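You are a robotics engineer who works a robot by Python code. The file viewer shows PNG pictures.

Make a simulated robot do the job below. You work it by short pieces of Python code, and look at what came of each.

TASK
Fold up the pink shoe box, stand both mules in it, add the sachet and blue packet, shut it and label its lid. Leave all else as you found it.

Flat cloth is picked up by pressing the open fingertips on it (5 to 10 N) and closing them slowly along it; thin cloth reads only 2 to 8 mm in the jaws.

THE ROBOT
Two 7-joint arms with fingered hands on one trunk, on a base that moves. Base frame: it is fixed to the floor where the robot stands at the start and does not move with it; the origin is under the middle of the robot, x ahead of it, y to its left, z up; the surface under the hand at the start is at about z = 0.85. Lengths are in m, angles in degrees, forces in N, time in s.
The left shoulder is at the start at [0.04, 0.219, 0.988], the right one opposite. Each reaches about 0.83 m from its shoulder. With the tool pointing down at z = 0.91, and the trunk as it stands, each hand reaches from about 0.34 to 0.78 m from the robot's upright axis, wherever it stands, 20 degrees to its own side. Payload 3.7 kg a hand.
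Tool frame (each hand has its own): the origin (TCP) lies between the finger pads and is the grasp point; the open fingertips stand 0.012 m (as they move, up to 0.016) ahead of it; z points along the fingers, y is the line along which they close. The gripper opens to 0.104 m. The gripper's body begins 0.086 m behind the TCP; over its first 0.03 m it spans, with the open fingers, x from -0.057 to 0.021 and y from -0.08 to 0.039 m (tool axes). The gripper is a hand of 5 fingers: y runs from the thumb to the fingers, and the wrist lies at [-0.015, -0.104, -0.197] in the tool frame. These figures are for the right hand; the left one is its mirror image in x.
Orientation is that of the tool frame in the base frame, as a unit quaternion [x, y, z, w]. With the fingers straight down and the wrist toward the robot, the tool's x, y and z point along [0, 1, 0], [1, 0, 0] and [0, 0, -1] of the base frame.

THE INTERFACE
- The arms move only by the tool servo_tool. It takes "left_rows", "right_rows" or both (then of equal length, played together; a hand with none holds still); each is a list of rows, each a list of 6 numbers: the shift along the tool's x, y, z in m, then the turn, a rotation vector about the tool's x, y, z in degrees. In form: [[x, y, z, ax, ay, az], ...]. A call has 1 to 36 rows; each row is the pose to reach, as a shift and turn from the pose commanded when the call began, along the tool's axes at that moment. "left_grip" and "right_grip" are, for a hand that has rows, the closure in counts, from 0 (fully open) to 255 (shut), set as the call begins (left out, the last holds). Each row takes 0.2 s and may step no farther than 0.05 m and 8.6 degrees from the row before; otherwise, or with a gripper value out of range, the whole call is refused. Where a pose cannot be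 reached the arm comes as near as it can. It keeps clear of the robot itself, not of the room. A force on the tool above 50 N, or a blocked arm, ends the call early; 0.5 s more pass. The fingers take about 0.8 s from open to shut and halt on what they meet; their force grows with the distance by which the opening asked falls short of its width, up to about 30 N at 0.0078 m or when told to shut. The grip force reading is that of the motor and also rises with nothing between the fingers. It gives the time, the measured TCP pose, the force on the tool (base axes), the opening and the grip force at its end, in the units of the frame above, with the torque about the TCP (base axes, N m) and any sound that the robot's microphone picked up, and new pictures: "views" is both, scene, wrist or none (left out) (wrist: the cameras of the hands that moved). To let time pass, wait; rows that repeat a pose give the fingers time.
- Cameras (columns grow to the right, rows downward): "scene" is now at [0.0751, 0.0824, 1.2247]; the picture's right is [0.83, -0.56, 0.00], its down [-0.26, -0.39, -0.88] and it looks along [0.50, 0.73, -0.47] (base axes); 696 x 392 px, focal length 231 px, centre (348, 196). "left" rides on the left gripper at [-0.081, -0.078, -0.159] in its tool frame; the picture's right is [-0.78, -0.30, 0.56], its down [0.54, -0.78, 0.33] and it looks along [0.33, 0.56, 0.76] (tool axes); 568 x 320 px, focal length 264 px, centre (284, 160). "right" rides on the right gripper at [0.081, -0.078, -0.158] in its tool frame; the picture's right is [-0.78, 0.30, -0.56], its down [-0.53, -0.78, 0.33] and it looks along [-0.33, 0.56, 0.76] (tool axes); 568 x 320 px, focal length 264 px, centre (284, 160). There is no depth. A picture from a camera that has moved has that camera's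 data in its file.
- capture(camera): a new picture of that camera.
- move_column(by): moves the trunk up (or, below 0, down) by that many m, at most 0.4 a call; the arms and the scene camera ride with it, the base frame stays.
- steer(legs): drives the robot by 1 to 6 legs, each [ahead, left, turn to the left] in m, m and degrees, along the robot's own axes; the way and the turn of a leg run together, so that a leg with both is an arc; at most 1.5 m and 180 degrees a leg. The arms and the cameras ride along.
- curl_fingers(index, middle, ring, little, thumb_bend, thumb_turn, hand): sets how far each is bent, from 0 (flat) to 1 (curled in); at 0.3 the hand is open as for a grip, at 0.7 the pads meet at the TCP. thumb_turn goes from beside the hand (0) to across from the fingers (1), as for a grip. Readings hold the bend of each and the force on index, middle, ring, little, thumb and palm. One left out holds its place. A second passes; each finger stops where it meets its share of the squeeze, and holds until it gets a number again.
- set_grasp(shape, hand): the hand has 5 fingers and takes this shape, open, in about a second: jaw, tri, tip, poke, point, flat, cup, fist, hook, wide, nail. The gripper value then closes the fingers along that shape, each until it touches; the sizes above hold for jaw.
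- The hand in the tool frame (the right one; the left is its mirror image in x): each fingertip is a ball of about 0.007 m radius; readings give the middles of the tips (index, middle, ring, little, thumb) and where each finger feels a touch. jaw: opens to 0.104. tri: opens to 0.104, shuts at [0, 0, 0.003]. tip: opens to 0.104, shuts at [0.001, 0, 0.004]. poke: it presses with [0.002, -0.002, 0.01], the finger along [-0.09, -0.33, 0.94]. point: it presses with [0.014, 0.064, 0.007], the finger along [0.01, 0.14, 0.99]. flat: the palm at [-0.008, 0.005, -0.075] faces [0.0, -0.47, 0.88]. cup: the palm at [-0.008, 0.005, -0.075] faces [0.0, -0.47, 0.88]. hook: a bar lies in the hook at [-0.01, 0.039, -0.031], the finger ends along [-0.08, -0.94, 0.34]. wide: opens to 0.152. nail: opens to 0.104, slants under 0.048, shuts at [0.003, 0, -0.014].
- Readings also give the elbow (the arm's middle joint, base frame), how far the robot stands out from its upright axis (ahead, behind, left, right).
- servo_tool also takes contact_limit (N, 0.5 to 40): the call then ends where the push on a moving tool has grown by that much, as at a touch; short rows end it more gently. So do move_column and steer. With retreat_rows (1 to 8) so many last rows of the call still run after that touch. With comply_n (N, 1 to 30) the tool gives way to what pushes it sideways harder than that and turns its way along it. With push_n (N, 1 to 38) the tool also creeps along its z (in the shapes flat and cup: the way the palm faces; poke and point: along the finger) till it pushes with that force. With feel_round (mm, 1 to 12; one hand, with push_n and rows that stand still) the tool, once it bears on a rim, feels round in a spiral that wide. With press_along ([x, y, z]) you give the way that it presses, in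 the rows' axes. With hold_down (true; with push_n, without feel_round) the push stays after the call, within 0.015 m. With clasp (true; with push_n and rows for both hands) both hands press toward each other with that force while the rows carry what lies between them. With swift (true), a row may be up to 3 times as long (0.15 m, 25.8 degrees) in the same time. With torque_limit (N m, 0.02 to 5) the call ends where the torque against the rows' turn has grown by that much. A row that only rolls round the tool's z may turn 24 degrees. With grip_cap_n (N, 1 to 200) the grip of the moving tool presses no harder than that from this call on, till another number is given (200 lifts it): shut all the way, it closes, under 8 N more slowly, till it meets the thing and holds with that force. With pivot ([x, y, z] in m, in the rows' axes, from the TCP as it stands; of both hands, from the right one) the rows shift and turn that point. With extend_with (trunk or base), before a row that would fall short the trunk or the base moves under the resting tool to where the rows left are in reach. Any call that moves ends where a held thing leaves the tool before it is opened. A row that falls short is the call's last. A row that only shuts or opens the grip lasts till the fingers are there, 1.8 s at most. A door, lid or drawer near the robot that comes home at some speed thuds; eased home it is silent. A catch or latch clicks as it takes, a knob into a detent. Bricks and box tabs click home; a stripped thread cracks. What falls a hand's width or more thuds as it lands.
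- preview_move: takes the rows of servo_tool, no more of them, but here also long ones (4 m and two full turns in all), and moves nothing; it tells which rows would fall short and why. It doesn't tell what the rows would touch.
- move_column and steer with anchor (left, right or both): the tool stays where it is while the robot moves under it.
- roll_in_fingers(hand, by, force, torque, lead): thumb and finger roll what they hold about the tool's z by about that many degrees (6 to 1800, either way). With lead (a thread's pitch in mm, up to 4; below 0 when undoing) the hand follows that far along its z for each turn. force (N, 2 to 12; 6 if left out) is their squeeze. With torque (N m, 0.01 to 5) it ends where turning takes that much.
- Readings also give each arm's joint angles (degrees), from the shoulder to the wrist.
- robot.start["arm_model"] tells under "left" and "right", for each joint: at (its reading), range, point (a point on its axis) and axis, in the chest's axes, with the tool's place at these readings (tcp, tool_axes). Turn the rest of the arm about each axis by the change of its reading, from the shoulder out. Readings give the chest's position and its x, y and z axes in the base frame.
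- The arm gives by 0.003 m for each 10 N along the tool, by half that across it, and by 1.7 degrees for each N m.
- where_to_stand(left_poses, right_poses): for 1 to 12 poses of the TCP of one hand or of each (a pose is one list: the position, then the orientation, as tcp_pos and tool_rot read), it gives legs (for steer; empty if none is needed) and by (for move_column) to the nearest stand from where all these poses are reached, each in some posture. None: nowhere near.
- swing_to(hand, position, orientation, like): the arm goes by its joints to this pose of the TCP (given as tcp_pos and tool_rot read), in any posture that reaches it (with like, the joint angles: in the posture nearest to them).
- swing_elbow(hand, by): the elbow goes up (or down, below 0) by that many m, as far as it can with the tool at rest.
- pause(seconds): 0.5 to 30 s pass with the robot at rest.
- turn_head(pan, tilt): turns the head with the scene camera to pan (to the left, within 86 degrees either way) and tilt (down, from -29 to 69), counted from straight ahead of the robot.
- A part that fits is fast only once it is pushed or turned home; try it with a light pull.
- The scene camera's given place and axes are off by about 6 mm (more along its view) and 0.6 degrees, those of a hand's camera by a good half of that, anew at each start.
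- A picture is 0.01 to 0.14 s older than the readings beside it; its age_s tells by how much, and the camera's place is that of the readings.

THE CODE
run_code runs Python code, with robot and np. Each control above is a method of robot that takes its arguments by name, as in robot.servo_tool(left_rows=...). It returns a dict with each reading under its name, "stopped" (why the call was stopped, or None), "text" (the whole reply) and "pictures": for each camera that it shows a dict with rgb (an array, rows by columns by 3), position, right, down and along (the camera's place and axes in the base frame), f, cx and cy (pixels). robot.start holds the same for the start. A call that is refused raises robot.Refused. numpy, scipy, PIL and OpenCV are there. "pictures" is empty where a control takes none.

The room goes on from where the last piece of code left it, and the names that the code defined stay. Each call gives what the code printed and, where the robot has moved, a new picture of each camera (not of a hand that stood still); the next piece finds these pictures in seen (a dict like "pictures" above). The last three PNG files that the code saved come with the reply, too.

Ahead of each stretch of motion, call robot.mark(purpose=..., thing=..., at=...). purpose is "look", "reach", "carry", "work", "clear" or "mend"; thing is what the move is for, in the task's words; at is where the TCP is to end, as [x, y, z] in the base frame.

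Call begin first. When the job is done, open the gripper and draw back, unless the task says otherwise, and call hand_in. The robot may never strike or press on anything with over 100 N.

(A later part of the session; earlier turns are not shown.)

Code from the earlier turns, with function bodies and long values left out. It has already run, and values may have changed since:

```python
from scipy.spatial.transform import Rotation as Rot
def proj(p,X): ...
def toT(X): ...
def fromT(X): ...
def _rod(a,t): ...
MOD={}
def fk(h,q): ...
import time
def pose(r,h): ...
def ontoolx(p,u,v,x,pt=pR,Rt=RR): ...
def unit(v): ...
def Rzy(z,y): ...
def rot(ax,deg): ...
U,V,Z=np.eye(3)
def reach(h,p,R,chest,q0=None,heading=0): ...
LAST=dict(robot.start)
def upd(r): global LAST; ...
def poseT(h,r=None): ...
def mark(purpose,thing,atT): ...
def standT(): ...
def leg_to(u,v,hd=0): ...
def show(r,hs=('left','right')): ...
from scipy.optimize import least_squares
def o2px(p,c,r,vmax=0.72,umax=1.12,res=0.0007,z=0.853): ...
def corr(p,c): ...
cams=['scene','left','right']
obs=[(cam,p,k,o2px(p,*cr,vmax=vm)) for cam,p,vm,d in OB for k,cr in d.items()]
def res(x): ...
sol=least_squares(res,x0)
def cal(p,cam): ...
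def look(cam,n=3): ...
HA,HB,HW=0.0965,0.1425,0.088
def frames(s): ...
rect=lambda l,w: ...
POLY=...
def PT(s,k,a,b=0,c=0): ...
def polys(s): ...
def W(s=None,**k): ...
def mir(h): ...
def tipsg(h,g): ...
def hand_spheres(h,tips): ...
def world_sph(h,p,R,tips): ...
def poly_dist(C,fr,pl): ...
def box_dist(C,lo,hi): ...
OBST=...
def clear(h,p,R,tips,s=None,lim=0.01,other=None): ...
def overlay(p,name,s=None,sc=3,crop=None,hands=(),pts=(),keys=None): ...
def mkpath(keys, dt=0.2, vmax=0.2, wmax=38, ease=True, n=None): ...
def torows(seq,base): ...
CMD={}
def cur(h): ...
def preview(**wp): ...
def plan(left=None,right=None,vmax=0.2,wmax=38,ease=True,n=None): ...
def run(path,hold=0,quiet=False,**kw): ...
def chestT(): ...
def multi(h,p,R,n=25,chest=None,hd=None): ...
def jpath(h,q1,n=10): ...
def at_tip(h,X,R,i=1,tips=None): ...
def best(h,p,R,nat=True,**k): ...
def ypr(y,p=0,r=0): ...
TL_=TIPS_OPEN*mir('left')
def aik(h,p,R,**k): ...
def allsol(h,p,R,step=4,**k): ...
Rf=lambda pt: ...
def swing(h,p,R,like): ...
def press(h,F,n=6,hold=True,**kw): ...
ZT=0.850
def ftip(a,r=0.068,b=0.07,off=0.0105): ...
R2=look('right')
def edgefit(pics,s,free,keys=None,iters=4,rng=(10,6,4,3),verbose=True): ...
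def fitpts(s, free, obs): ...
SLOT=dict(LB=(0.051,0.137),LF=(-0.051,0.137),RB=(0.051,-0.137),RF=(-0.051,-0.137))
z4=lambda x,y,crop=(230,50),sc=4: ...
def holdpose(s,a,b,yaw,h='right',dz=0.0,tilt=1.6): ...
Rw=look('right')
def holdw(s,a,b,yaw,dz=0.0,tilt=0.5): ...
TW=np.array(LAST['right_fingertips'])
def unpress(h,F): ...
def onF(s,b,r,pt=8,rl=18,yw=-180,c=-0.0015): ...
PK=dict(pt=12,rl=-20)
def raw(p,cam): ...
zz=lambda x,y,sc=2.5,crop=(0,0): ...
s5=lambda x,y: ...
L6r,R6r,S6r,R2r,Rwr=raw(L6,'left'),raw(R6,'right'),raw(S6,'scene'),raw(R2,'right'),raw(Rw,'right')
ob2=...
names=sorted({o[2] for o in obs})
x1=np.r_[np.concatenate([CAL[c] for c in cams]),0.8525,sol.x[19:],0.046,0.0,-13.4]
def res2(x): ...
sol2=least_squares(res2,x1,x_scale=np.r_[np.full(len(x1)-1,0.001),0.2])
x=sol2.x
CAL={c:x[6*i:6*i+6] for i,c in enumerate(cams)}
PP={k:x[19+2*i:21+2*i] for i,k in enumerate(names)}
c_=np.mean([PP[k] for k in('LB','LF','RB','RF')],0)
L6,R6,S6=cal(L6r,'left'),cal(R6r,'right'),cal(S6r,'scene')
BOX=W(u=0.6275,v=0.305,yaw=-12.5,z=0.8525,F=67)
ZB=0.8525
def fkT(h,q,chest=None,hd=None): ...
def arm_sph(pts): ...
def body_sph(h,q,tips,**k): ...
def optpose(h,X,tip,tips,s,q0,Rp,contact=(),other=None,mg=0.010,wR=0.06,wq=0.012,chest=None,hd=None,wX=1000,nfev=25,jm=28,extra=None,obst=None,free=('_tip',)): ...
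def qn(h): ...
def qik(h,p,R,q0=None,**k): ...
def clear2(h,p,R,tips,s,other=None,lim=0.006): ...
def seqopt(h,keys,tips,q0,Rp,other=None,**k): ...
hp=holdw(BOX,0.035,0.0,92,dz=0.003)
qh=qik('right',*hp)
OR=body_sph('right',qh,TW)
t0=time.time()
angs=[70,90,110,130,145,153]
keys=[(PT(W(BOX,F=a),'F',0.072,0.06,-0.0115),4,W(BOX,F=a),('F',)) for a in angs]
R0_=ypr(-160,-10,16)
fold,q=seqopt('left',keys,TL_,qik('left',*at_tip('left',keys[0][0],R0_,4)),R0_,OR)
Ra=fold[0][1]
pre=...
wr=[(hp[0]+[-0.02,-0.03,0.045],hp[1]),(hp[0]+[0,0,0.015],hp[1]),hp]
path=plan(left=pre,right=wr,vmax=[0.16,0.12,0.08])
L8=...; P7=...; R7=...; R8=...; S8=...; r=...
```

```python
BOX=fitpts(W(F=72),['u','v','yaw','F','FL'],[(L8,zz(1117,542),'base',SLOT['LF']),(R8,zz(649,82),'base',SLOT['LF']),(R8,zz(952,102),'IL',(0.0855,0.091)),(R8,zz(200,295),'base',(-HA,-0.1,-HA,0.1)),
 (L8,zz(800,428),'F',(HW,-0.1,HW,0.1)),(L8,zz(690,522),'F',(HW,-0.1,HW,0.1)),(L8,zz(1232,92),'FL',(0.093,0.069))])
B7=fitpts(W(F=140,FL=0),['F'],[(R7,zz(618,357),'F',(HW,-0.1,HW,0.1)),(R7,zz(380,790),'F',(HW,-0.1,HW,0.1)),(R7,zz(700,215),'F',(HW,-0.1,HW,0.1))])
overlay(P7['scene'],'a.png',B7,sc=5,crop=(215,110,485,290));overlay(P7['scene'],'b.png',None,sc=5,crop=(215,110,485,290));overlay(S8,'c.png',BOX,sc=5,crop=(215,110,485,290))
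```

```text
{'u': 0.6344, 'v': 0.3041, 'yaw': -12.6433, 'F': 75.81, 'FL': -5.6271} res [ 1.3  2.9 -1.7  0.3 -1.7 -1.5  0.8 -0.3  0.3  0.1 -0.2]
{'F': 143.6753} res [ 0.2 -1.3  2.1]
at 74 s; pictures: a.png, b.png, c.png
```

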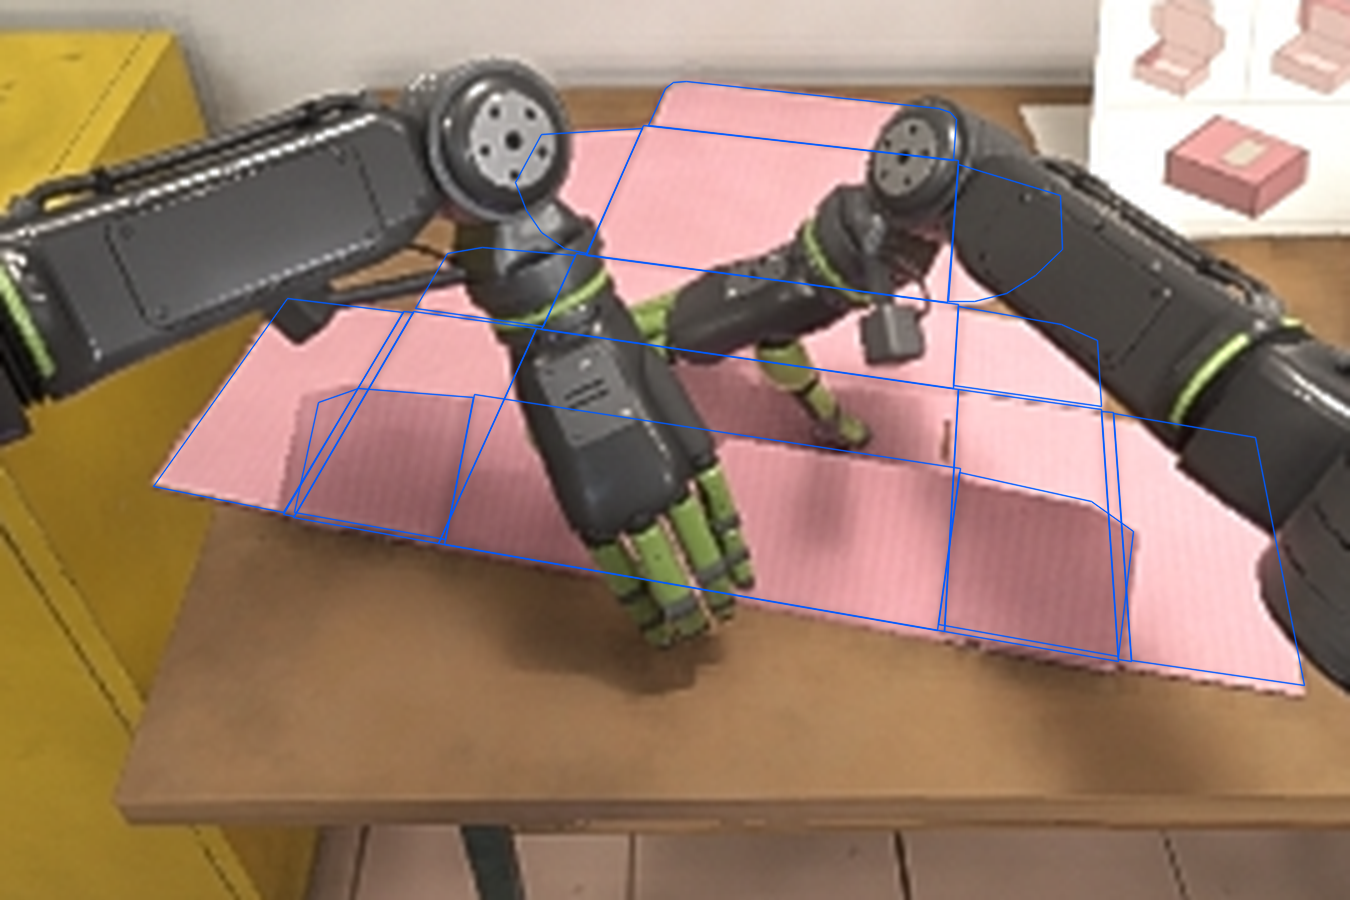

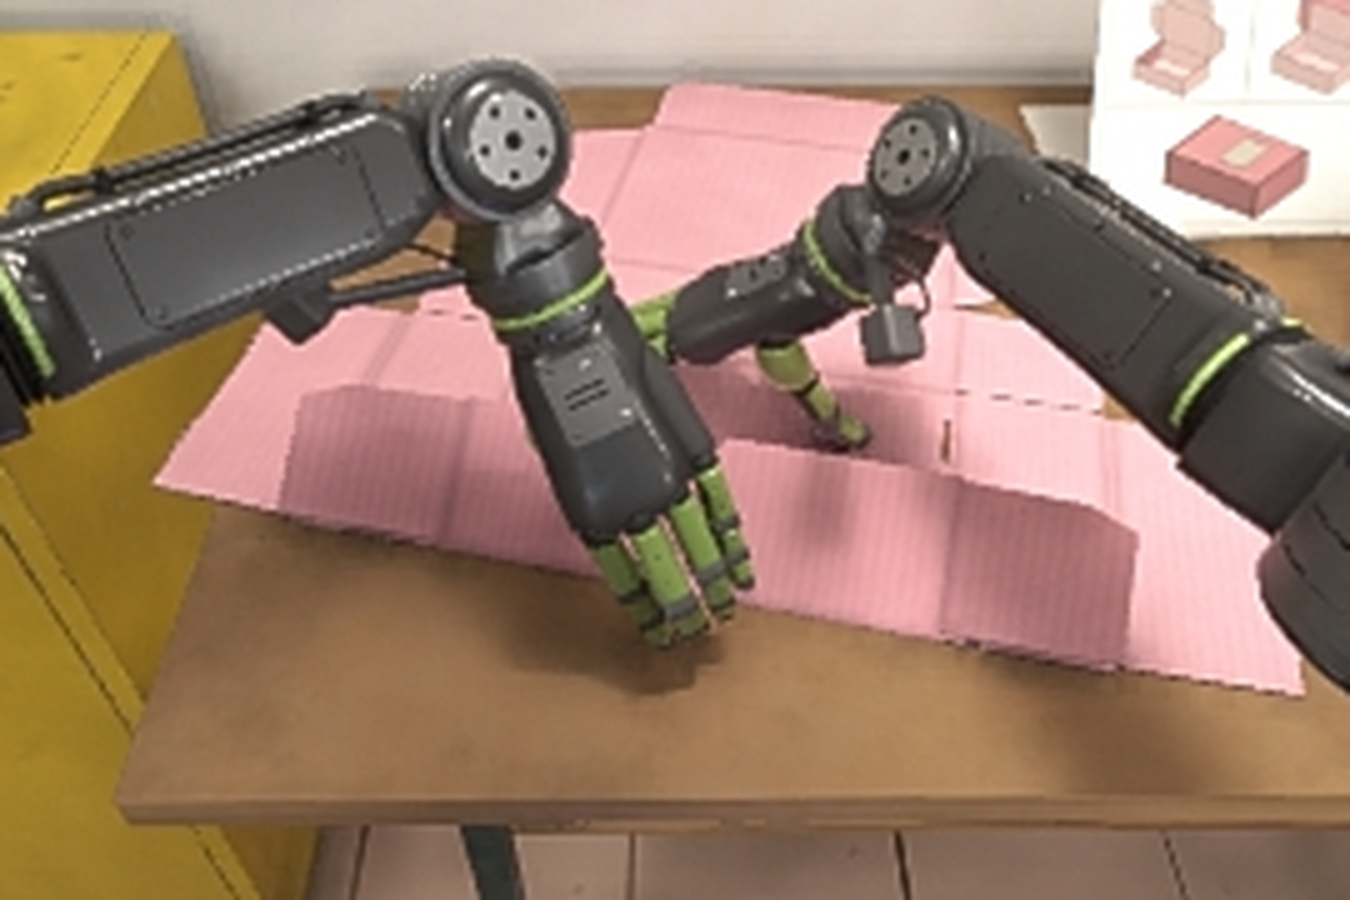

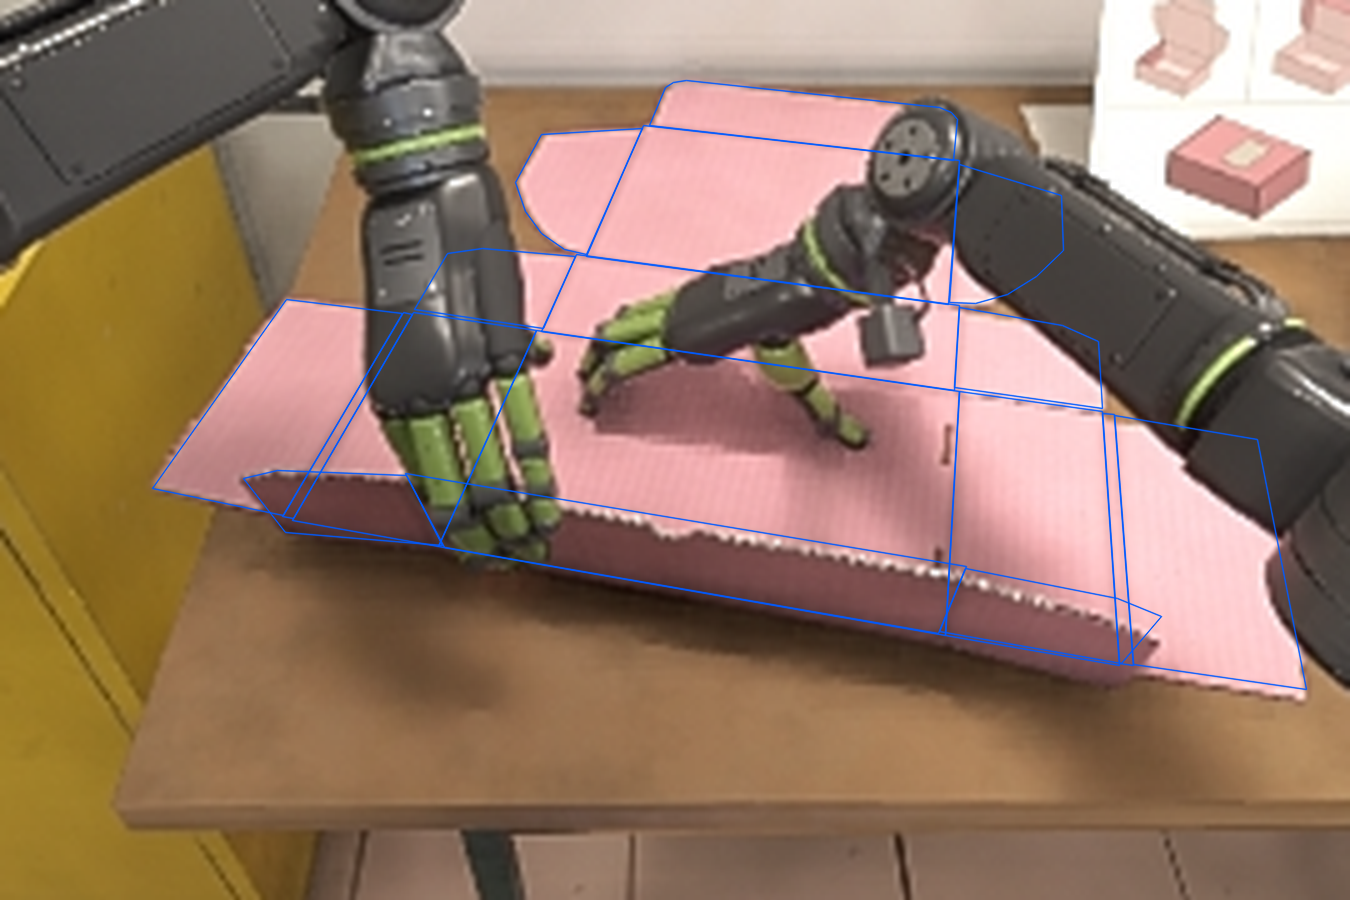

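```python
BOX=W(u=0.633,v=0.3045,yaw=-12.6,F=75,FL=-6,FR=-9)
BC=W(u=0.482,v=0.421,yaw=0.5)
unpress('right',15);pr,Rr=cur('right')
g0=onF(BOX,0.085,0.060,**PK);g1=onF(BC,0.085,0.060,**PK)
rh=(np.array([0.57,0.16,0.935]),ypr(90,1))
wr=[(pr+[-0.005,-0.02,0.04],Rr),rh];wl=[onF(BOX,0.085,0.09,**PK),g0]
mark('reach','front wall of the pink shoe box',g0[0])
r=run(plan(left=wl,right=wr,vmax=0.14),left_grip=130)
r=run({'left':[g0]*2},left_grip=255,grip_cap_n=25)
print(r['left_fingertips'],r.get('left_touch'),r['left_finger_force'])
L9=look('left',1);S9=look('scene',2);overlay(S9,'a.png',BOX,sc=5,crop=(215,110,485,290));overlay(L9,'b.png',BOX,sc=2.5)
```

```text
[left off target by 0.0044 m, 0.1 deg]
t 76.3 stopped None []
  left p [0.5445 0.4114 0.9123] z [ 0.13 -0.37 -0.92] y [-0.97  0.14 -0.19] F [ 0.   0.  -0.1] open 0.0502 ff [0.0, 0.1, 0.1, 0.0, 0.0, 0.0] q [83.3, 21.1, -84.2, 66.2, 112.8, -101.3, -148.7]
  right p [0.5685 0.1586 0.9337] z [-0.01 -0.01 -1.  ] y [-0.01  1.   -0.01] F [ 0.9 -0.3 -0.4] open 0.1511 ff [0.0, 0.0, 0.1, 0.0, 0.0, 0.1] q [72.1, 40.9, -63.5, 77.4, 104.6, -82.0, -58.4]
  >> ["left joints allow a turn about the tool's z of: [30.0, -130.0]", "right joints allow a turn about the tool's z of: [220.0, -110.0]"]
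t 77.2 stopped None []
  left p [0.5397 0.4119 0.9092] z [ 0.13 -0.37 -0.92] y [-0.97  0.14 -0.19] F [-0.4 -0.5 -0.6] open 0.034 ff [0.0, 0.0, 0.1, 0.0, 0.0, 0.1] q [82.9, 21.7, -84.2, 67.4, 112.7, -100.8, -148.2]
  >> ["left joints allow a turn about the tool's z of: [30.0, -130.0]"]
[[-0.0068, 0.0226, 0.0032], [0.0114, 0.0228, 0.0034], [0.0268, 0.0212, -0.0003], [0.0437, 0.02, -0.0131], [-0.0003, -0.024, 0.0025]] None 0.1
at 78 s; pictures: scene, right, left, a.png, b.png
```

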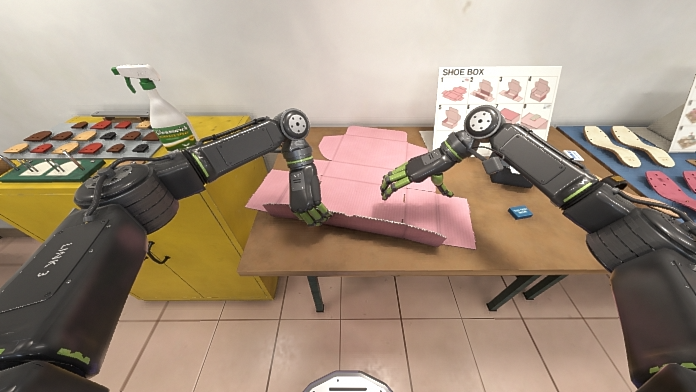

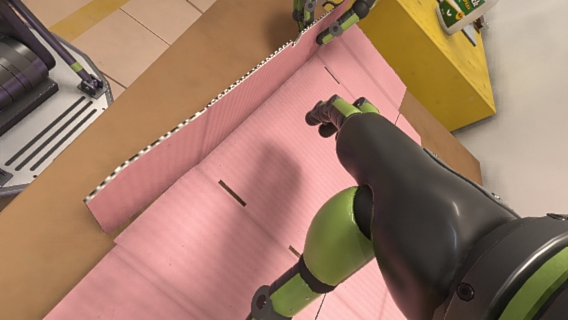

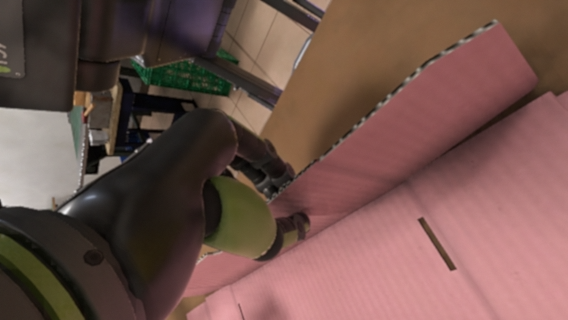

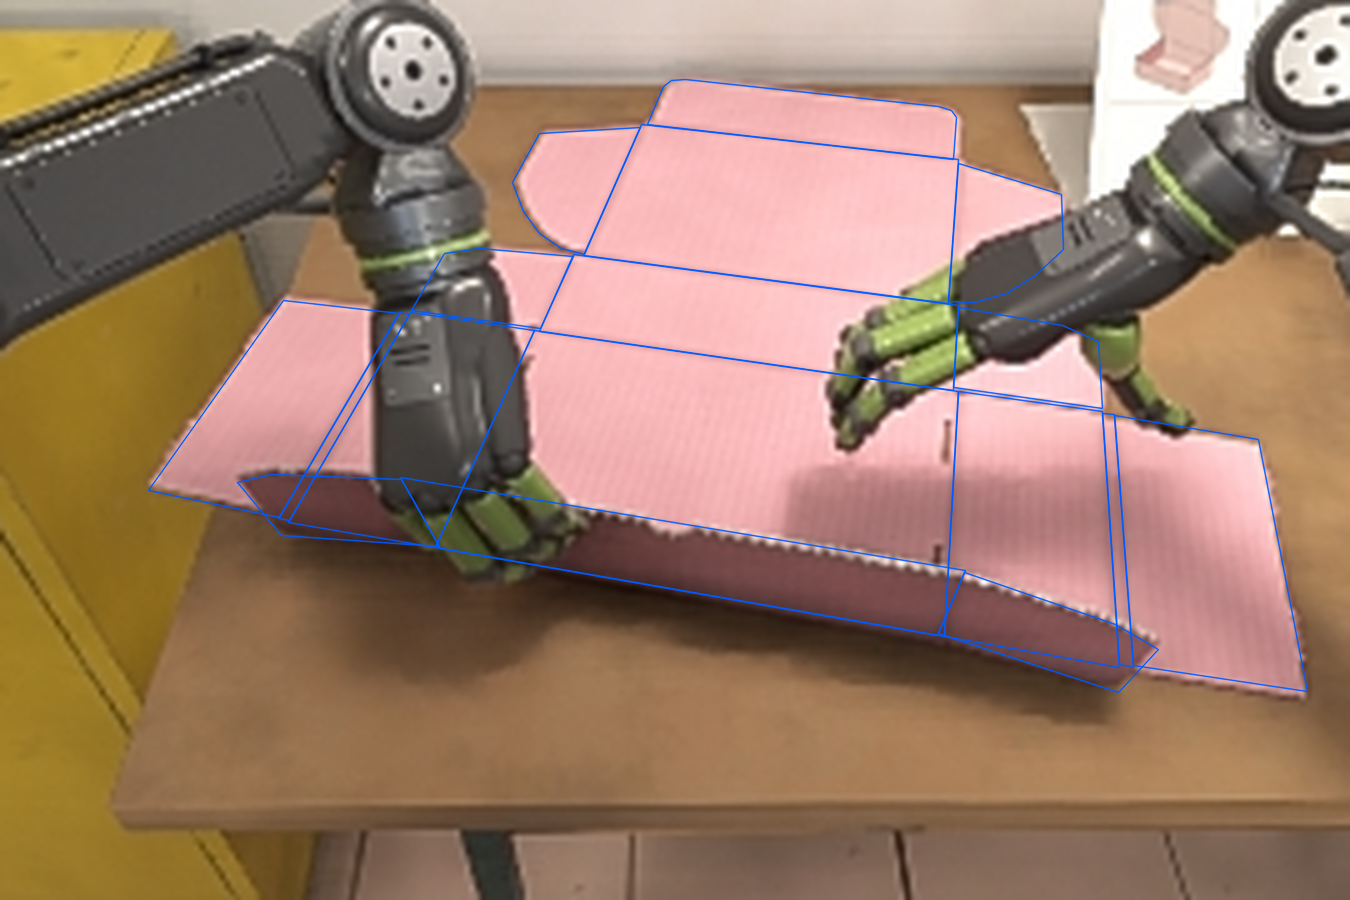

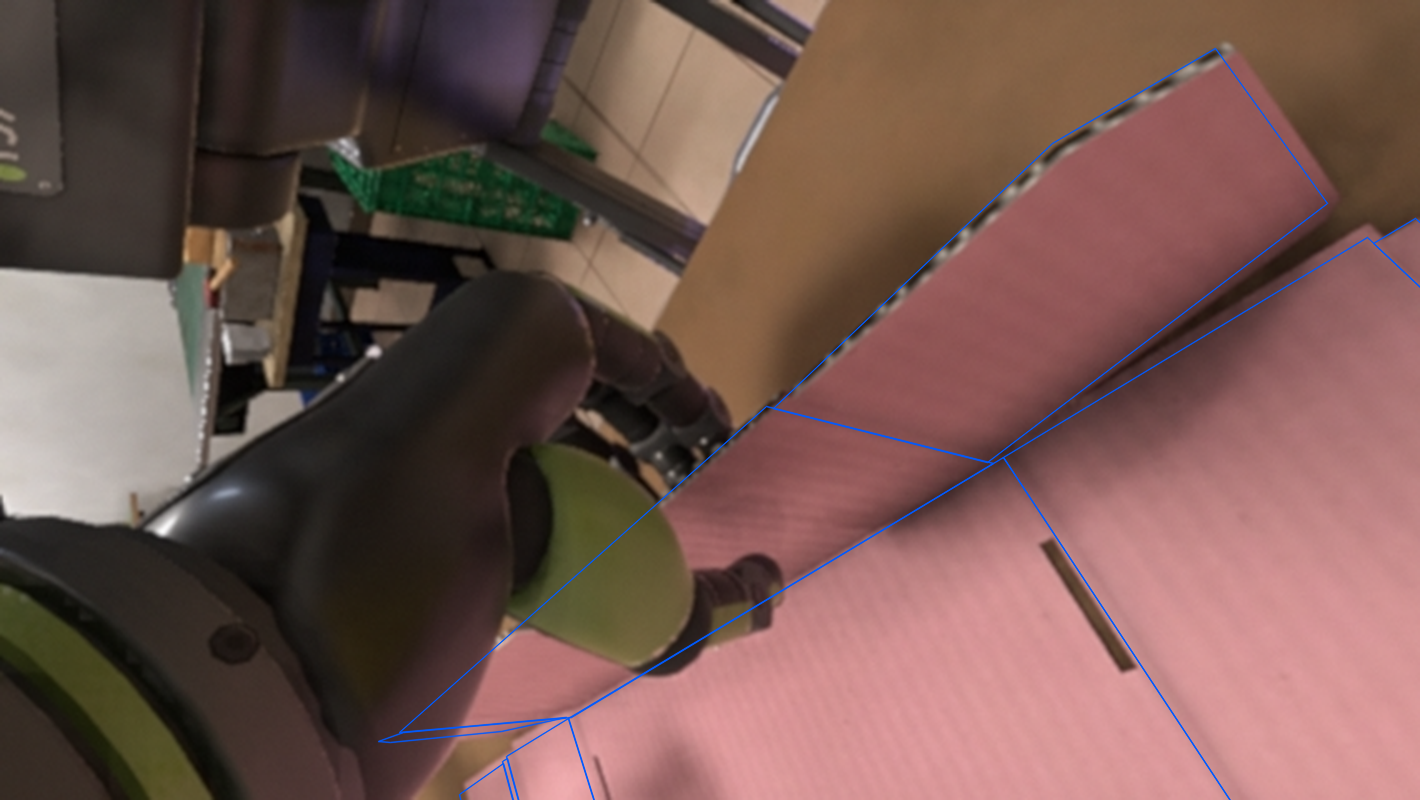

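```python
def grip(h,g,cap=None,n=1):
    kw={h+'_rows':[[0]*6]*n,h+'_grip':int(g)}
    if cap:kw['grip_cap_n']=cap
    r=upd(robot.servo_tool(**kw));show(r,[h]);print('   ',r[h+'_finger_force'],r[h+'_fingertips'],r.get(h+'_touch'));return r
r=grip('left',255)
if r['left_finger forces'][4]>5:
    mid=onF(W(u=0.565,v=0.35,yaw=-5),0.085,0.062,**PK);g1=onF(BC,0.085,0.061,**PK)
    hr=holdw(BC,-0.025,-0.185,90,dz=0.10)
    mark('carry','pink shoe box',g1[0])
    r=run(plan(left=[mid,g1],vmax=0.08))
    L9=look('left',1);S9=look('scene',2);R9=look('right',1);overlay(S9,'a.png',BC,sc=4,crop=(150,110,485,340));overlay(L9,'b.png',BC,sc=2.5)
```

```text
t 78.8 stopped None []
  left p [0.5398 0.412  0.9093] z [ 0.13 -0.37 -0.92] y [-0.97  0.14 -0.19] F [ 0.  -0.9  0.2] open 0.0013 ff [5.9, 1.9, 1.8, 2.2, 12.3, 0.0] q [82.9, 21.7, -84.2, 67.5, 112.6, -100.8, -148.3]
    25.0 [[-0.0064, 0.0032, 0.0035], [0.0109, 0.0058, 0.003], [0.0285, 0.0069, 0.0], [0.042, 0.0076, -0.0117], [0.0003, -0.0088, 0.0028]] [[-0.0061, -0.0015, 0.0025], [0.0111, -0.0004, 0.0032], [0.0279, 0.002, -0.0008], [0.0432, 0.0037, -0.0119], [-0.0005, -0.0042, 0.0029]]
t 82.4 stopped None []
  left p [0.3686 0.5065 0.9095] z [ 0.21 -0.33 -0.92] y [-0.98 -0.08 -0.2 ] F [-0.  -0.1 -0.8] open 0.0 ff [12.8, 5.0, 2.2, 2.2, 22.4, 0.1] q [77.8, 58.4, -82.3, 120.7, 114.2, -86.2, -122.7]
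  >> ['left_touch: [[-0.0052, -0.0012, 0.0027], [0.0112, -0.0004, 0.0035], [0.0271, 0.0005, -0.0003], [0.0432, 0.0008, -0.012], [0.0005, -0.0038, 0.0021]]', "left joints allow a turn about the tool's z of: [90.0, -110.0]"]
at 82 s; pictures: scene, left, a.png, b.png
```

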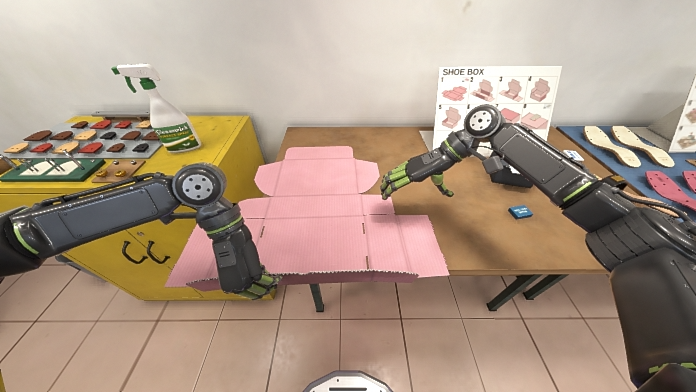

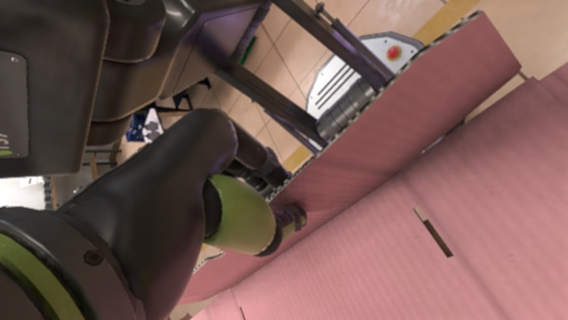

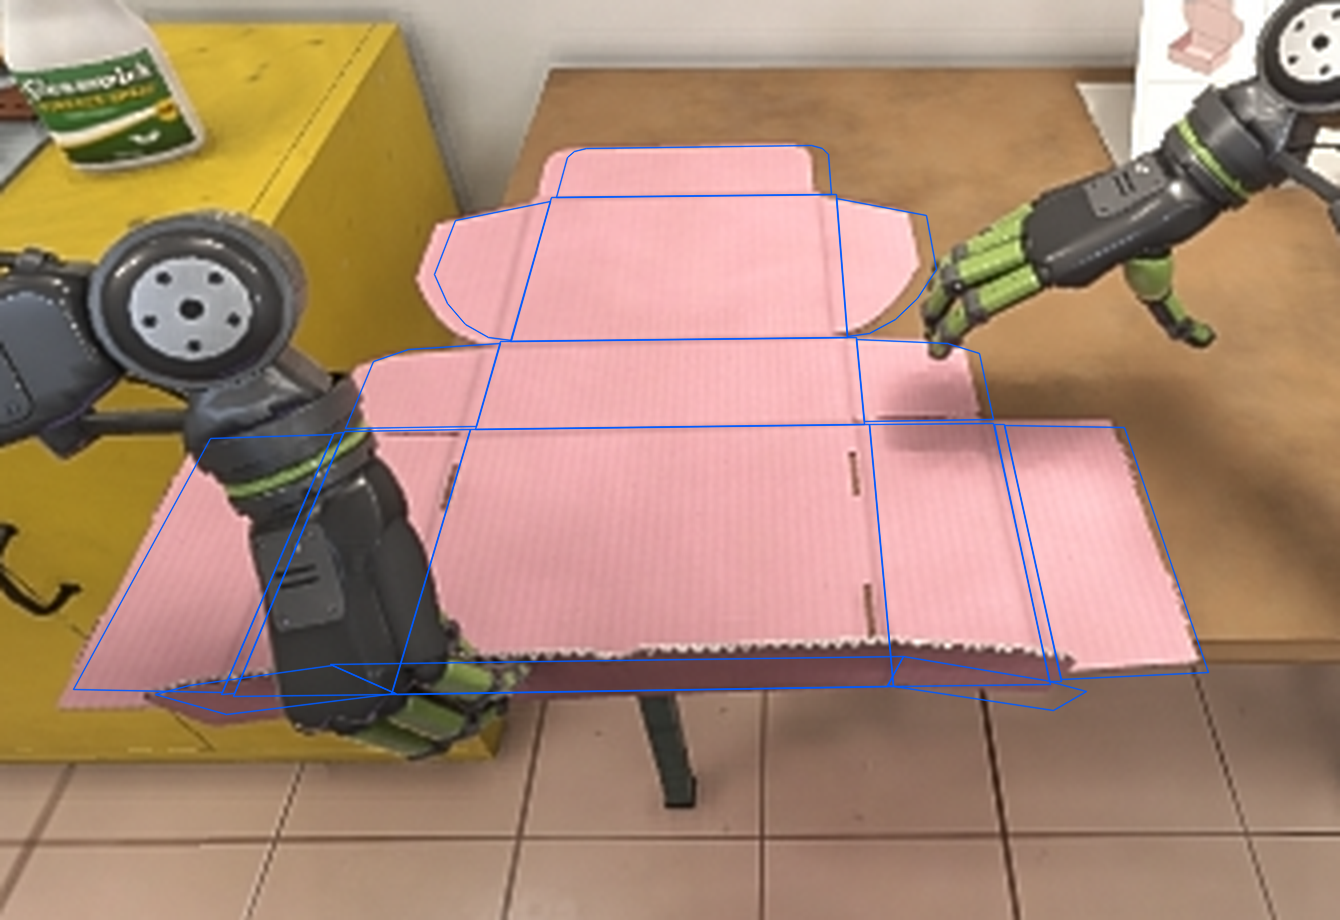

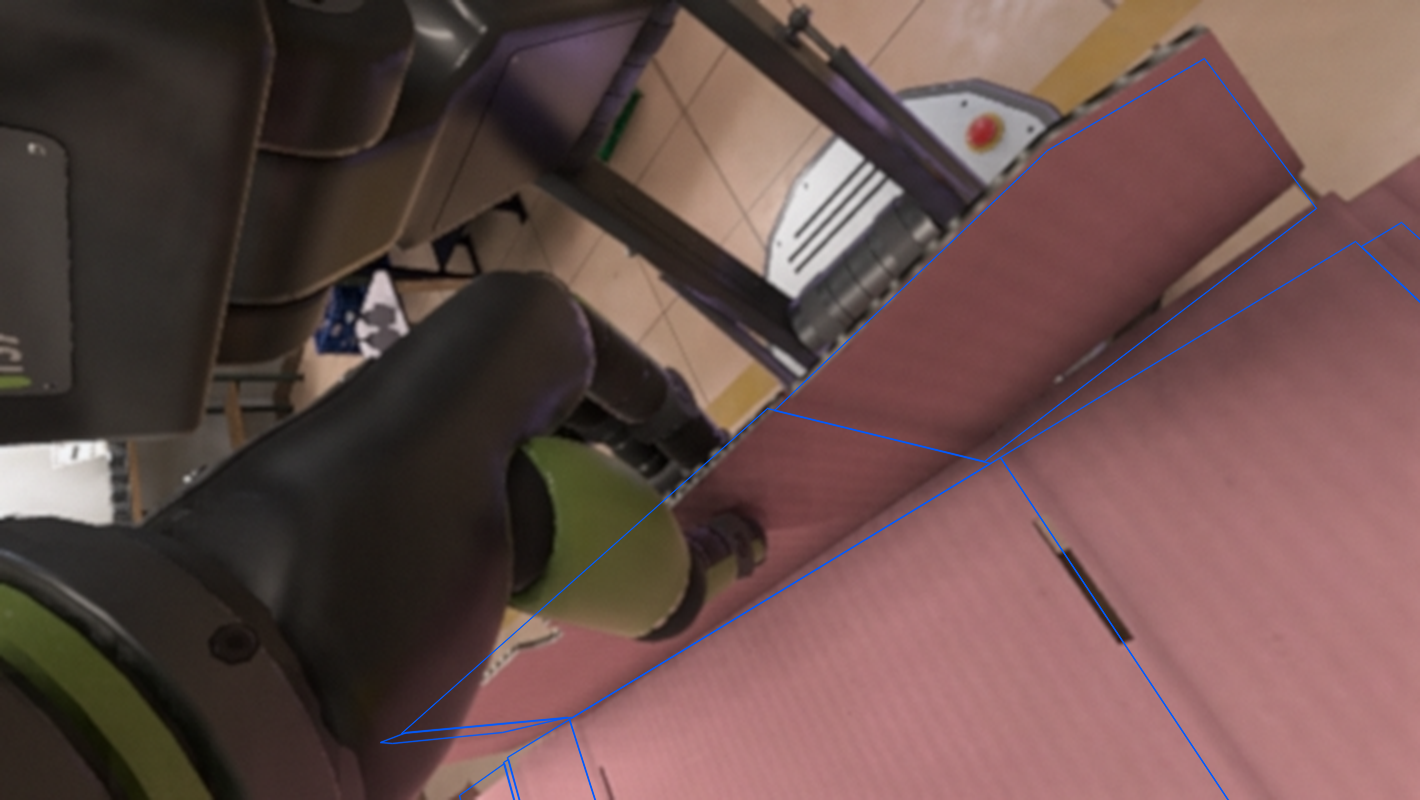

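```python
s4=lambda x,y:zz(x,y,4,(150,110))
BOX=fitpts(BC,['u','v','yaw','F'],[(S9,s4(854,473),'base',SLOT['RB']),(S9,s4(869,610),'base',SLOT['RF']),(S9,s4(1111,420),'IR',(0.0855,0.091)),(S9,s4(1196,663),'IR',(0.0855,-0.091)),(S9,s4(58,708),'IL',(0.0855,-0.091)),
 (S9,s4(416,278),'DL',(0.08,0.081)),(S9,s4(909,212),'DR',(0.08,0.154)),(S9,s4(780,647),'F',(HW,-0.1,HW,0.1)),(L9,zz(1081,581),'base',SLOT['LF'])])
BOX['F']=75
# hold pose candidates under the over-folded lid
for a,b,ln in[(-0.025,-0.185,0),(-0.02,-0.185,15),(-0.02,-0.19,25),(-0.03,-0.19,15),(-0.035,-0.19,10)]:
    R=rot(Z,BOX['yaw'])@rot(V,-ln)@ypr(90,0.5);X=PT(BOX,'base',a,b+0.083,0.007);p=X-R@TW[0]
    s=W(BOX,B=138,Lid=10)
    print(a,b,ln,{k:v for k,v in clear('right',p,R,TW,s,0.006).items() if 'tip' not in k},best('right',p,R)[:2],[round((p+R@t)[2]-ZB,4) for t in TW])
```

```text
{'u': 0.4791, 'v': 0.4274, 'yaw': 2.0557, 'F': 78.5681} res [ 0.   0.5 -0.1  0.5 -0.4  0.2  0.4 -0.2 -0.6  0.3 -0.2  0.8 -0.1  0.4  0.   0.   0.6]
-0.025 -0.185 0 {'lit>B': -5, 'ring>Lid': 3, 'lit>Lid': -10, 'lit>BR': 0, 'mid>DR': -2, 'ring>DR': -12, 'lit>DR': -10, 'thumb>DR': -5, 'palm>DR': -20} (41, array([ 74.,  46., -89., 103., 102., -53., -44.])) [np.float64(0.007), np.float64(0.0064), np.float64(0.011), np.float64(0.0309), np.float64(0.0062)]
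-0.02 -0.185 15 {'lit>B': 3, 'ring>Lid': 2, 'lit>Lid': -10, 'mid>DR': 3, 'ring>DR': -12, 'lit>DR': -6, 'thumb>DR': 1, 'palm>DR': -18, 'wrist>DR': 3} (31, array([ 64.,  50., -80., 113.,  81., -48., -39.])) [np.float64(0.007), np.float64(0.0109), np.float64(0.0198), np.float64(0.0434), np.float64(0.0079)]
-0.02 -0.19 25 {'lit>Lid': -9, 'ring>DR': -7, 'lit>DR': -8, 'palm>DR': -21, 'wrist>DR': 1} (25, array([ 61.,  53., -79., 119.,  67., -43., -35.])) [np.float64(0.007), np.float64(0.0138), np.float64(0.0252), np.float64(0.0503), np.float64(0.009)]
-0.03 -0.19 15 {'lit>Lid': -5, 'ring>DR': -7, 'lit>DR': -10, 'palm>DR': -19, 'wrist>DR': 4} (29, array([ 64.,  51., -80., 115.,  80., -48., -38.])) [np.float64(0.007), np.float64(0.0109), np.float64(0.0198), np.float64(0.0434), np.float64(0.0079)]
-0.035 -0.19 10 {'lit>Lid': -5, 'ring>DR': -6, 'lit>DR': -10, 'thumb>DR': 5, 'palm>DR': -19, 'wrist>DR': 6} (31, array([ 65.,  50., -80., 113.,  86., -51., -40.])) [np.float64(0.007), np.float64(0.0094), np.float64(0.0169), np.float64(0.0394), np.float64(0.0074)]
at 82 s; pictures: none, as the robot has not moved
```

```python
def holdR(s,a,bf,ln,dz=0.0,tilt=0.3,yaw=90):
    R=rot(Z,s['yaw'])@rot(V,-ln)@ypr(yaw,tilt);X=PT(s,'base',a,bf,0.007+dz);return (X-R@TW[0],R)
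hp=holdR(BOX,-0.038,-0.105,8);qh=qik('right',*hp);OR=body_sph('right',qh,TW)
print({k:v for k,v in clear('right',*hp,TW,W(BOX,B=136,Lid=6),0.004).items()})
def lk(B,Ld,r,b,c=-0.011):
    s=W(BOX,B=B,Lid=Ld);return (PT(s,'Lid',r,b,c),4,s,('Lid','DL'))
keys=[lk(0,0,0.085,0.193,-0.024),lk(7,0,0.08,0.183,-0.016),lk(16,0,0.066,0.158,-0.014),lk(30,4,0.054,0.135),lk(50,7,0.048,0.124),lk(75,8,0.045,0.12),lk(100,8,0.045,0.12),lk(120,8,0.044,0.12),lk(136,6,0.042,0.12)]
R0_=ypr(-50,75,0);q0=qik('left',*at_tip('left',keys[0][0],R0_,4));print(q0)
if q0 is None:q0=np.array([40,40,-40,70,60,-40,0.])
bk,q=seqopt('left',keys,TL_,q0,R0_,OR,nfev=40)
```

```text
{'idx_tip>base': -1, 'mid_tip>base': 1, 'lit>Lid': 0, 'ring>DR': 2, 'lit>DR': -12, 'palm>DR': -19, 'wrist>DR': -1, 'thumb_tip>IR': 0, 'idx_tip>table': 3, 'thumb_tip>table': 3}
None
[0.778 0.611 0.872] z [ 0.64 -0.31 -0.71] y [ 0.63 -0.32  0.71] [ 45.  30. -28.  50. 119. -27. -82.] {'thumb>DL': -5, 'thumb_tip>DL': 5}
[0.776 0.598 0.897] z [ 0.57 -0.3  -0.76] y [ 0.67 -0.37  0.65] [ 50.  35. -40.  55. 111. -26. -64.] {'thumb>DL': -3, 'thumb_tip>DL': -4}
[0.755 0.576 0.928] z [ 0.64 -0.39 -0.66] y [ 0.58 -0.32  0.75] [ 43.  36. -32.  65. 116. -23. -68.] {'thumb>DL': -1, 'thumb_tip>DL': -6}
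[0.748 0.564 0.95 ] z [ 0.42 -0.45 -0.79] y [ 0.85 -0.11  0.52] [ 70.  48. -76.  71.  93. -14.   4.] {'idx>Lid': -3, 'idx_tip>Lid': -6, 'mid>Lid': -3, 'mid_tip>Lid': 4, 'thumb_tip>Lid': 0, 'idx>DL': 2, 'idx_tip>DL': 6, 'mid>DL': -7, 'mid_tip>DL': 4, 'ring>DL': -8, 'lit>DL': -2, 'lit_tip>DL': 2, 'thumb>DL': 1, 'thumb_tip>DL': -9}
[0.709 0.596 0.96 ] z [ 0.61 -0.76 -0.22] y [0.79 0.6  0.09] [ 25.  36. -16.  88.  46. -20.  72.] {'thumb>Lid': 4, 'thumb_tip>Lid': -4, 'thumb>DL': -7, 'thumb_tip>DL': -5}
[0.647 0.599 0.98 ] z [ 0.75 -0.63 -0.22] y [ 0.64  0.77 -0.01] [ 14.  39. -13. 111.   7. -39. 117.] {'thumb>Lid': -1, 'thumb_tip>Lid': -6, 'thumb>DL': -5, 'thumb_tip>DL': -5}
[0.607 0.573 0.976] z [ 0.34 -0.93 -0.11] y [ 0.92  0.36 -0.17] [ 14.  51. -14. 102.  87. -25.  60.] {'thumb>Lid': 6, 'thumb_tip>Lid': 0, 'thumb>DL': -2, 'thumb_tip>DL': 0}
[0.568 0.559 0.963] z [ 0.13 -0.98 -0.13] y [ 0.98  0.14 -0.12] [ 10.  45.  -5.  99. 105. -41.  33.] {'thumb_tip>Lid': 3, 'thumb>DL': 5, 'thumb_tip>DL': 3}
[0.541 0.556 0.945] z [ 0.09 -0.97 -0.22] y [ 0.99  0.11 -0.07] [  5.  46.  -3. 103. 104. -42.  28.] {'thumb_tip>Lid': 3, 'thumb_tip>DL': 5}
at 82 s; pictures: none, as the robot has not moved
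```

```python
pl,Rl=cur('left')
up=[(pl+[-0.006,0.01,0.045],Rl),(pl+[0.03,0.05,0.10],ypr(-150,0,10)),(np.array([0.47,0.60,1.03]),ypr(-105,0,0))]
r=preview(left=up)
if 'fall short' not in r['text']:
    mark('clear','front wall of the pink shoe box',up[-1][0])
    r=grip('left',150)
    r=run(plan(left=up,vmax=0.2),left_grip=60)
    mark('reach','lid flap of the pink shoe box',[0.49,0.69,1.03])
    r=upd(robot.steer(legs=[leg_to(0.07,0.425)]));CMD.clear();print(standT())
    r=upd(robot.curl_fingers(hand='left',index=0.05,middle=0.05,ring=0.05,little=0.05,thumb_bend=0.1,thumb_turn=0.0));show(r);print(r['left_fingertips'],r['left_bend'])
    S10=look('scene',2);L10=look('left',1);overlay(S10,'a.png',BOX,sc=4,crop=(150,110,485,340),hands=('left',));overlay(L10,'b.png',BOX,sc=2.5)
```

```text
every row is in reach
left fingertips at the last pose, as now bent (base frame): [[0.167, 0.738, 1.027], [0.183, 0.739, 1.027], [0.199, 0.741, 1.031], [0.213, 0.744, 1.042], [0.17, 0.75, 1.028]]
t 83.8 stopped None []
  left p [0.3683 0.5067 0.9097] z [ 0.21 -0.33 -0.92] y [-0.98 -0.08 -0.19] F [-0.  -0.1 -0.4] open 0.0439 ff [0.0, 0.1, 0.0, 0.0, 0.0, 0.0] q [77.8, 58.5, -82.3, 120.7, 114.4, -86.1, -122.6]
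    0.1 [[-0.0063, 0.0278, 0.0041], [0.0108, 0.0282, 0.0029], [0.0264, 0.0286, 0.001], [0.0433, 0.0298, -0.0116], [0.0, -0.0304, 0.0032]] None
t 86.9 stopped None []
  left p [0.469  0.6005 1.0284] z [ 0.  0. -1.] y [-0.26 -0.97  0.  ] F [-0.6 -0.2 -0.8] open 0.0768 ff [0.0, 0.0, 0.0, 0.1, 0.1, 0.0] q [94.6, 63.0, -81.8, 93.5, 128.0, -90.1, -69.8]
  >> ["left joints allow a turn about the tool's z of: [110.0, -240.0]"]
(array([0.0694, 0.4303]), -0.1999999999999993)
t 90.6 stopped None []
  left p [0.4904 0.6919 1.0293] z [-0.  0. -1.] y [-0.26 -0.97 -0.  ] F [-0.  -0.3  0. ] open 0.1554 ff [0.0, 0.0, 0.0, 0.0, 0.0, 0.0] q [94.6, 62.9, -81.8, 93.6, 128.0, -90.0, -69.6]
  right p [0.5906 0.2518 0.9341] z [-0.02 -0.02 -1.  ] y [-0.02  1.   -0.01] F [0.3 0.6 1. ] open 0.1511 ff [0.0, 0.1, 0.0, 0.0, 0.0, 0.0] q [72.6, 40.6, -63.5, 76.9, 104.8, -82.6, -58.2]
[[-0.0109, 0.0908, -0.0186], [0.0113, 0.097, -0.0122], [0.0322, 0.0921, -0.018], [0.0465, 0.0609, -0.0221], [-0.0704, -0.0694, -0.0259]] [0.05, 0.07, 0.05, 0.24, 0.2, 0.52]
at 91 s; pictures: scene, right, left, a.png, b.png
```

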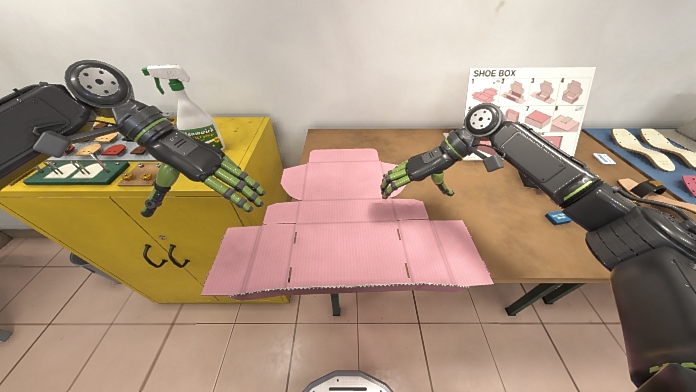

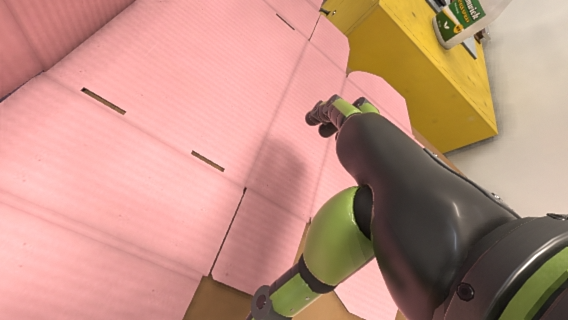

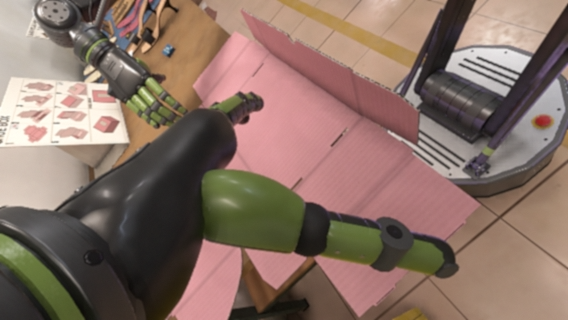

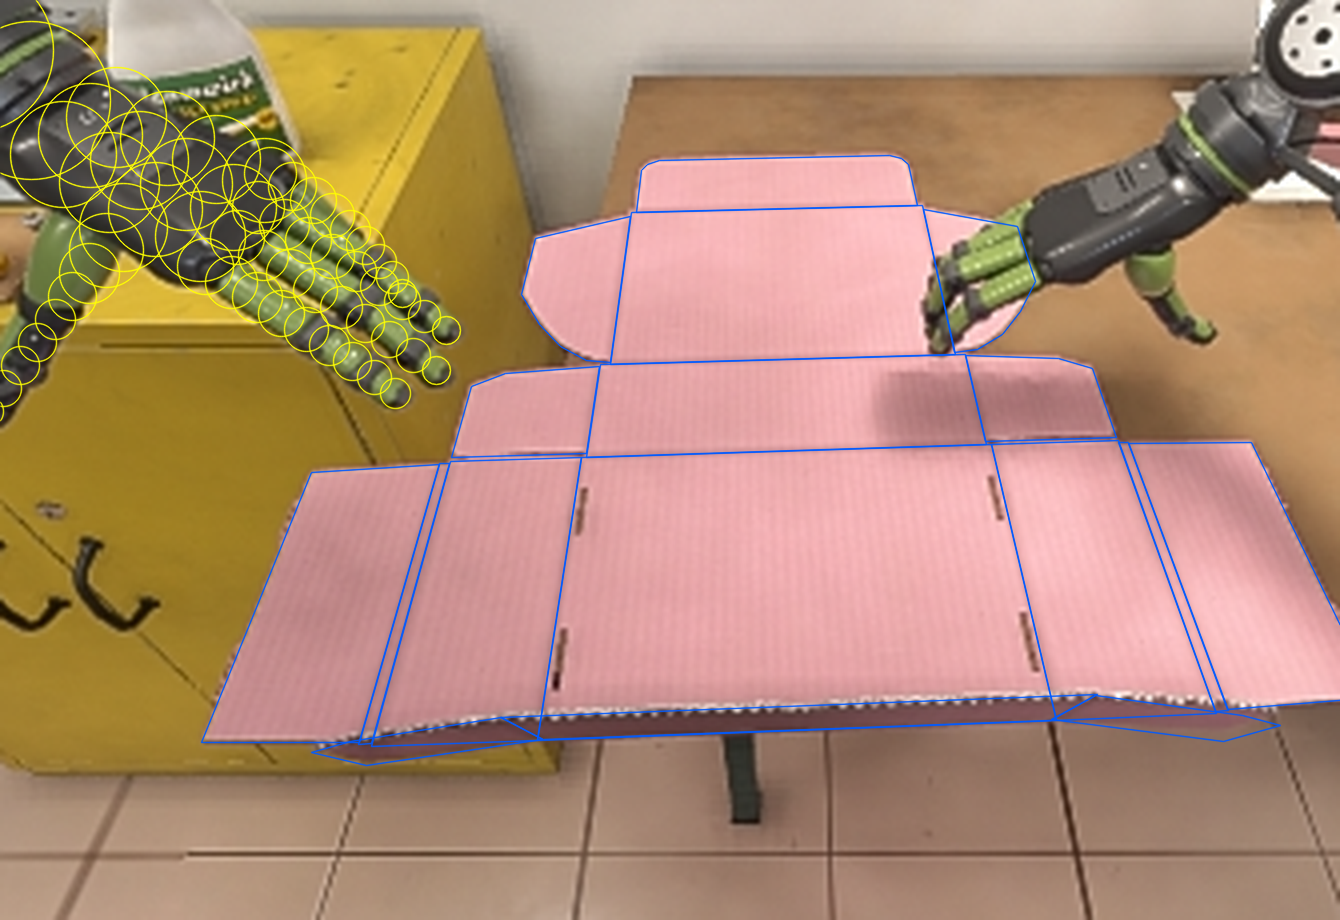

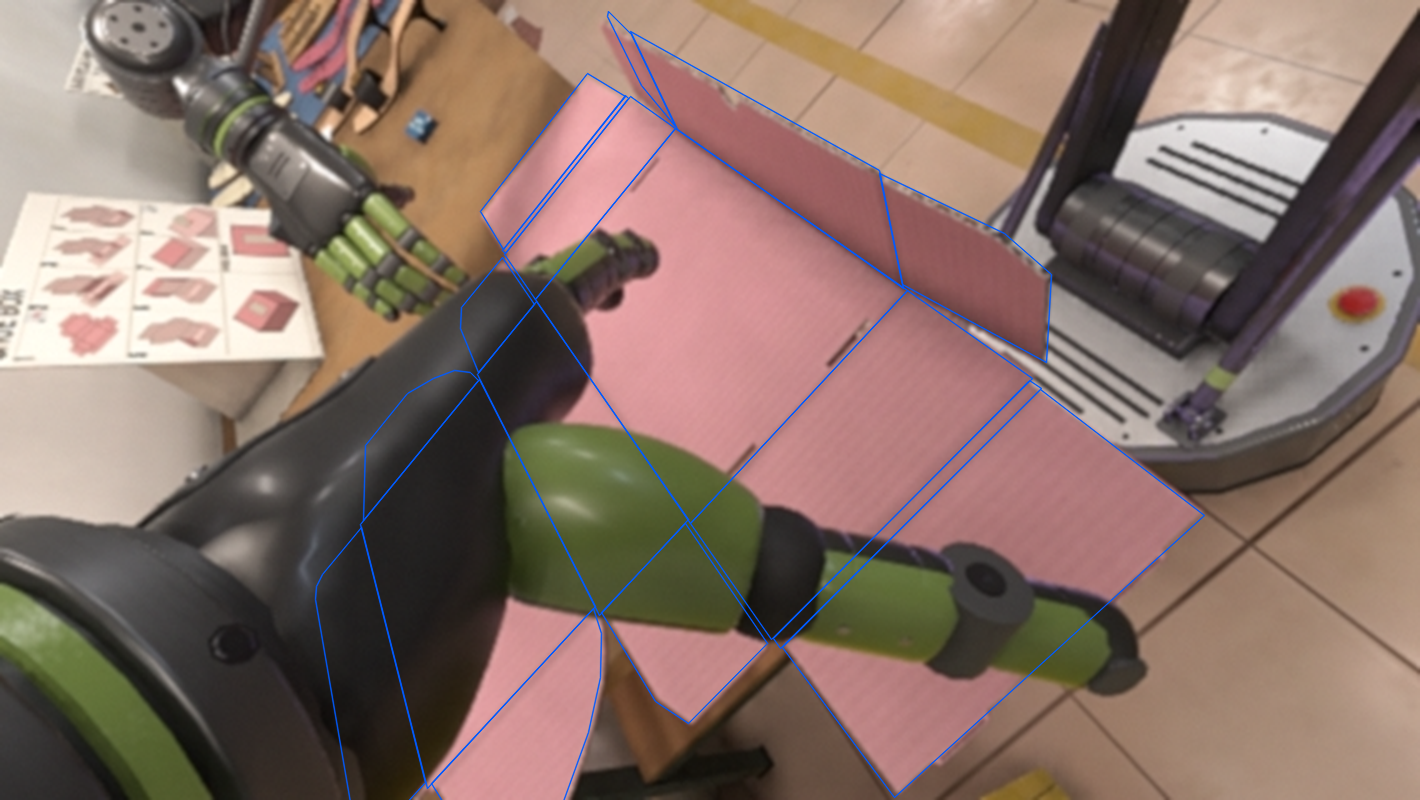

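```python
r=robot.capture(camera='left');print([k for k in r]);print(r['text'][:600])
def tipsnow(h):
    r=robot.preview_move(**{h+'_rows':[[0]*6]});k=[k for k in r if 'fingertips' in k][0];p,R=poseT(h)
    return (toT(np.array(r[k]))-p)@R
print(tipsnow('left'))
overlay(cal(r['pictures']['left'],'left'),'a.png',None,sc=2)
```

```text
['stopped', 'text', 'taken', 'pictures']
taken
[[-0.0126  0.0915 -0.0189]
 [ 0.0087  0.0974 -0.0119]
 [ 0.03    0.092  -0.018 ]
 [ 0.0447  0.0612 -0.0219]
 [-0.0721 -0.0686 -0.0264]]
at 91 s; pictures: scene, a.png
```

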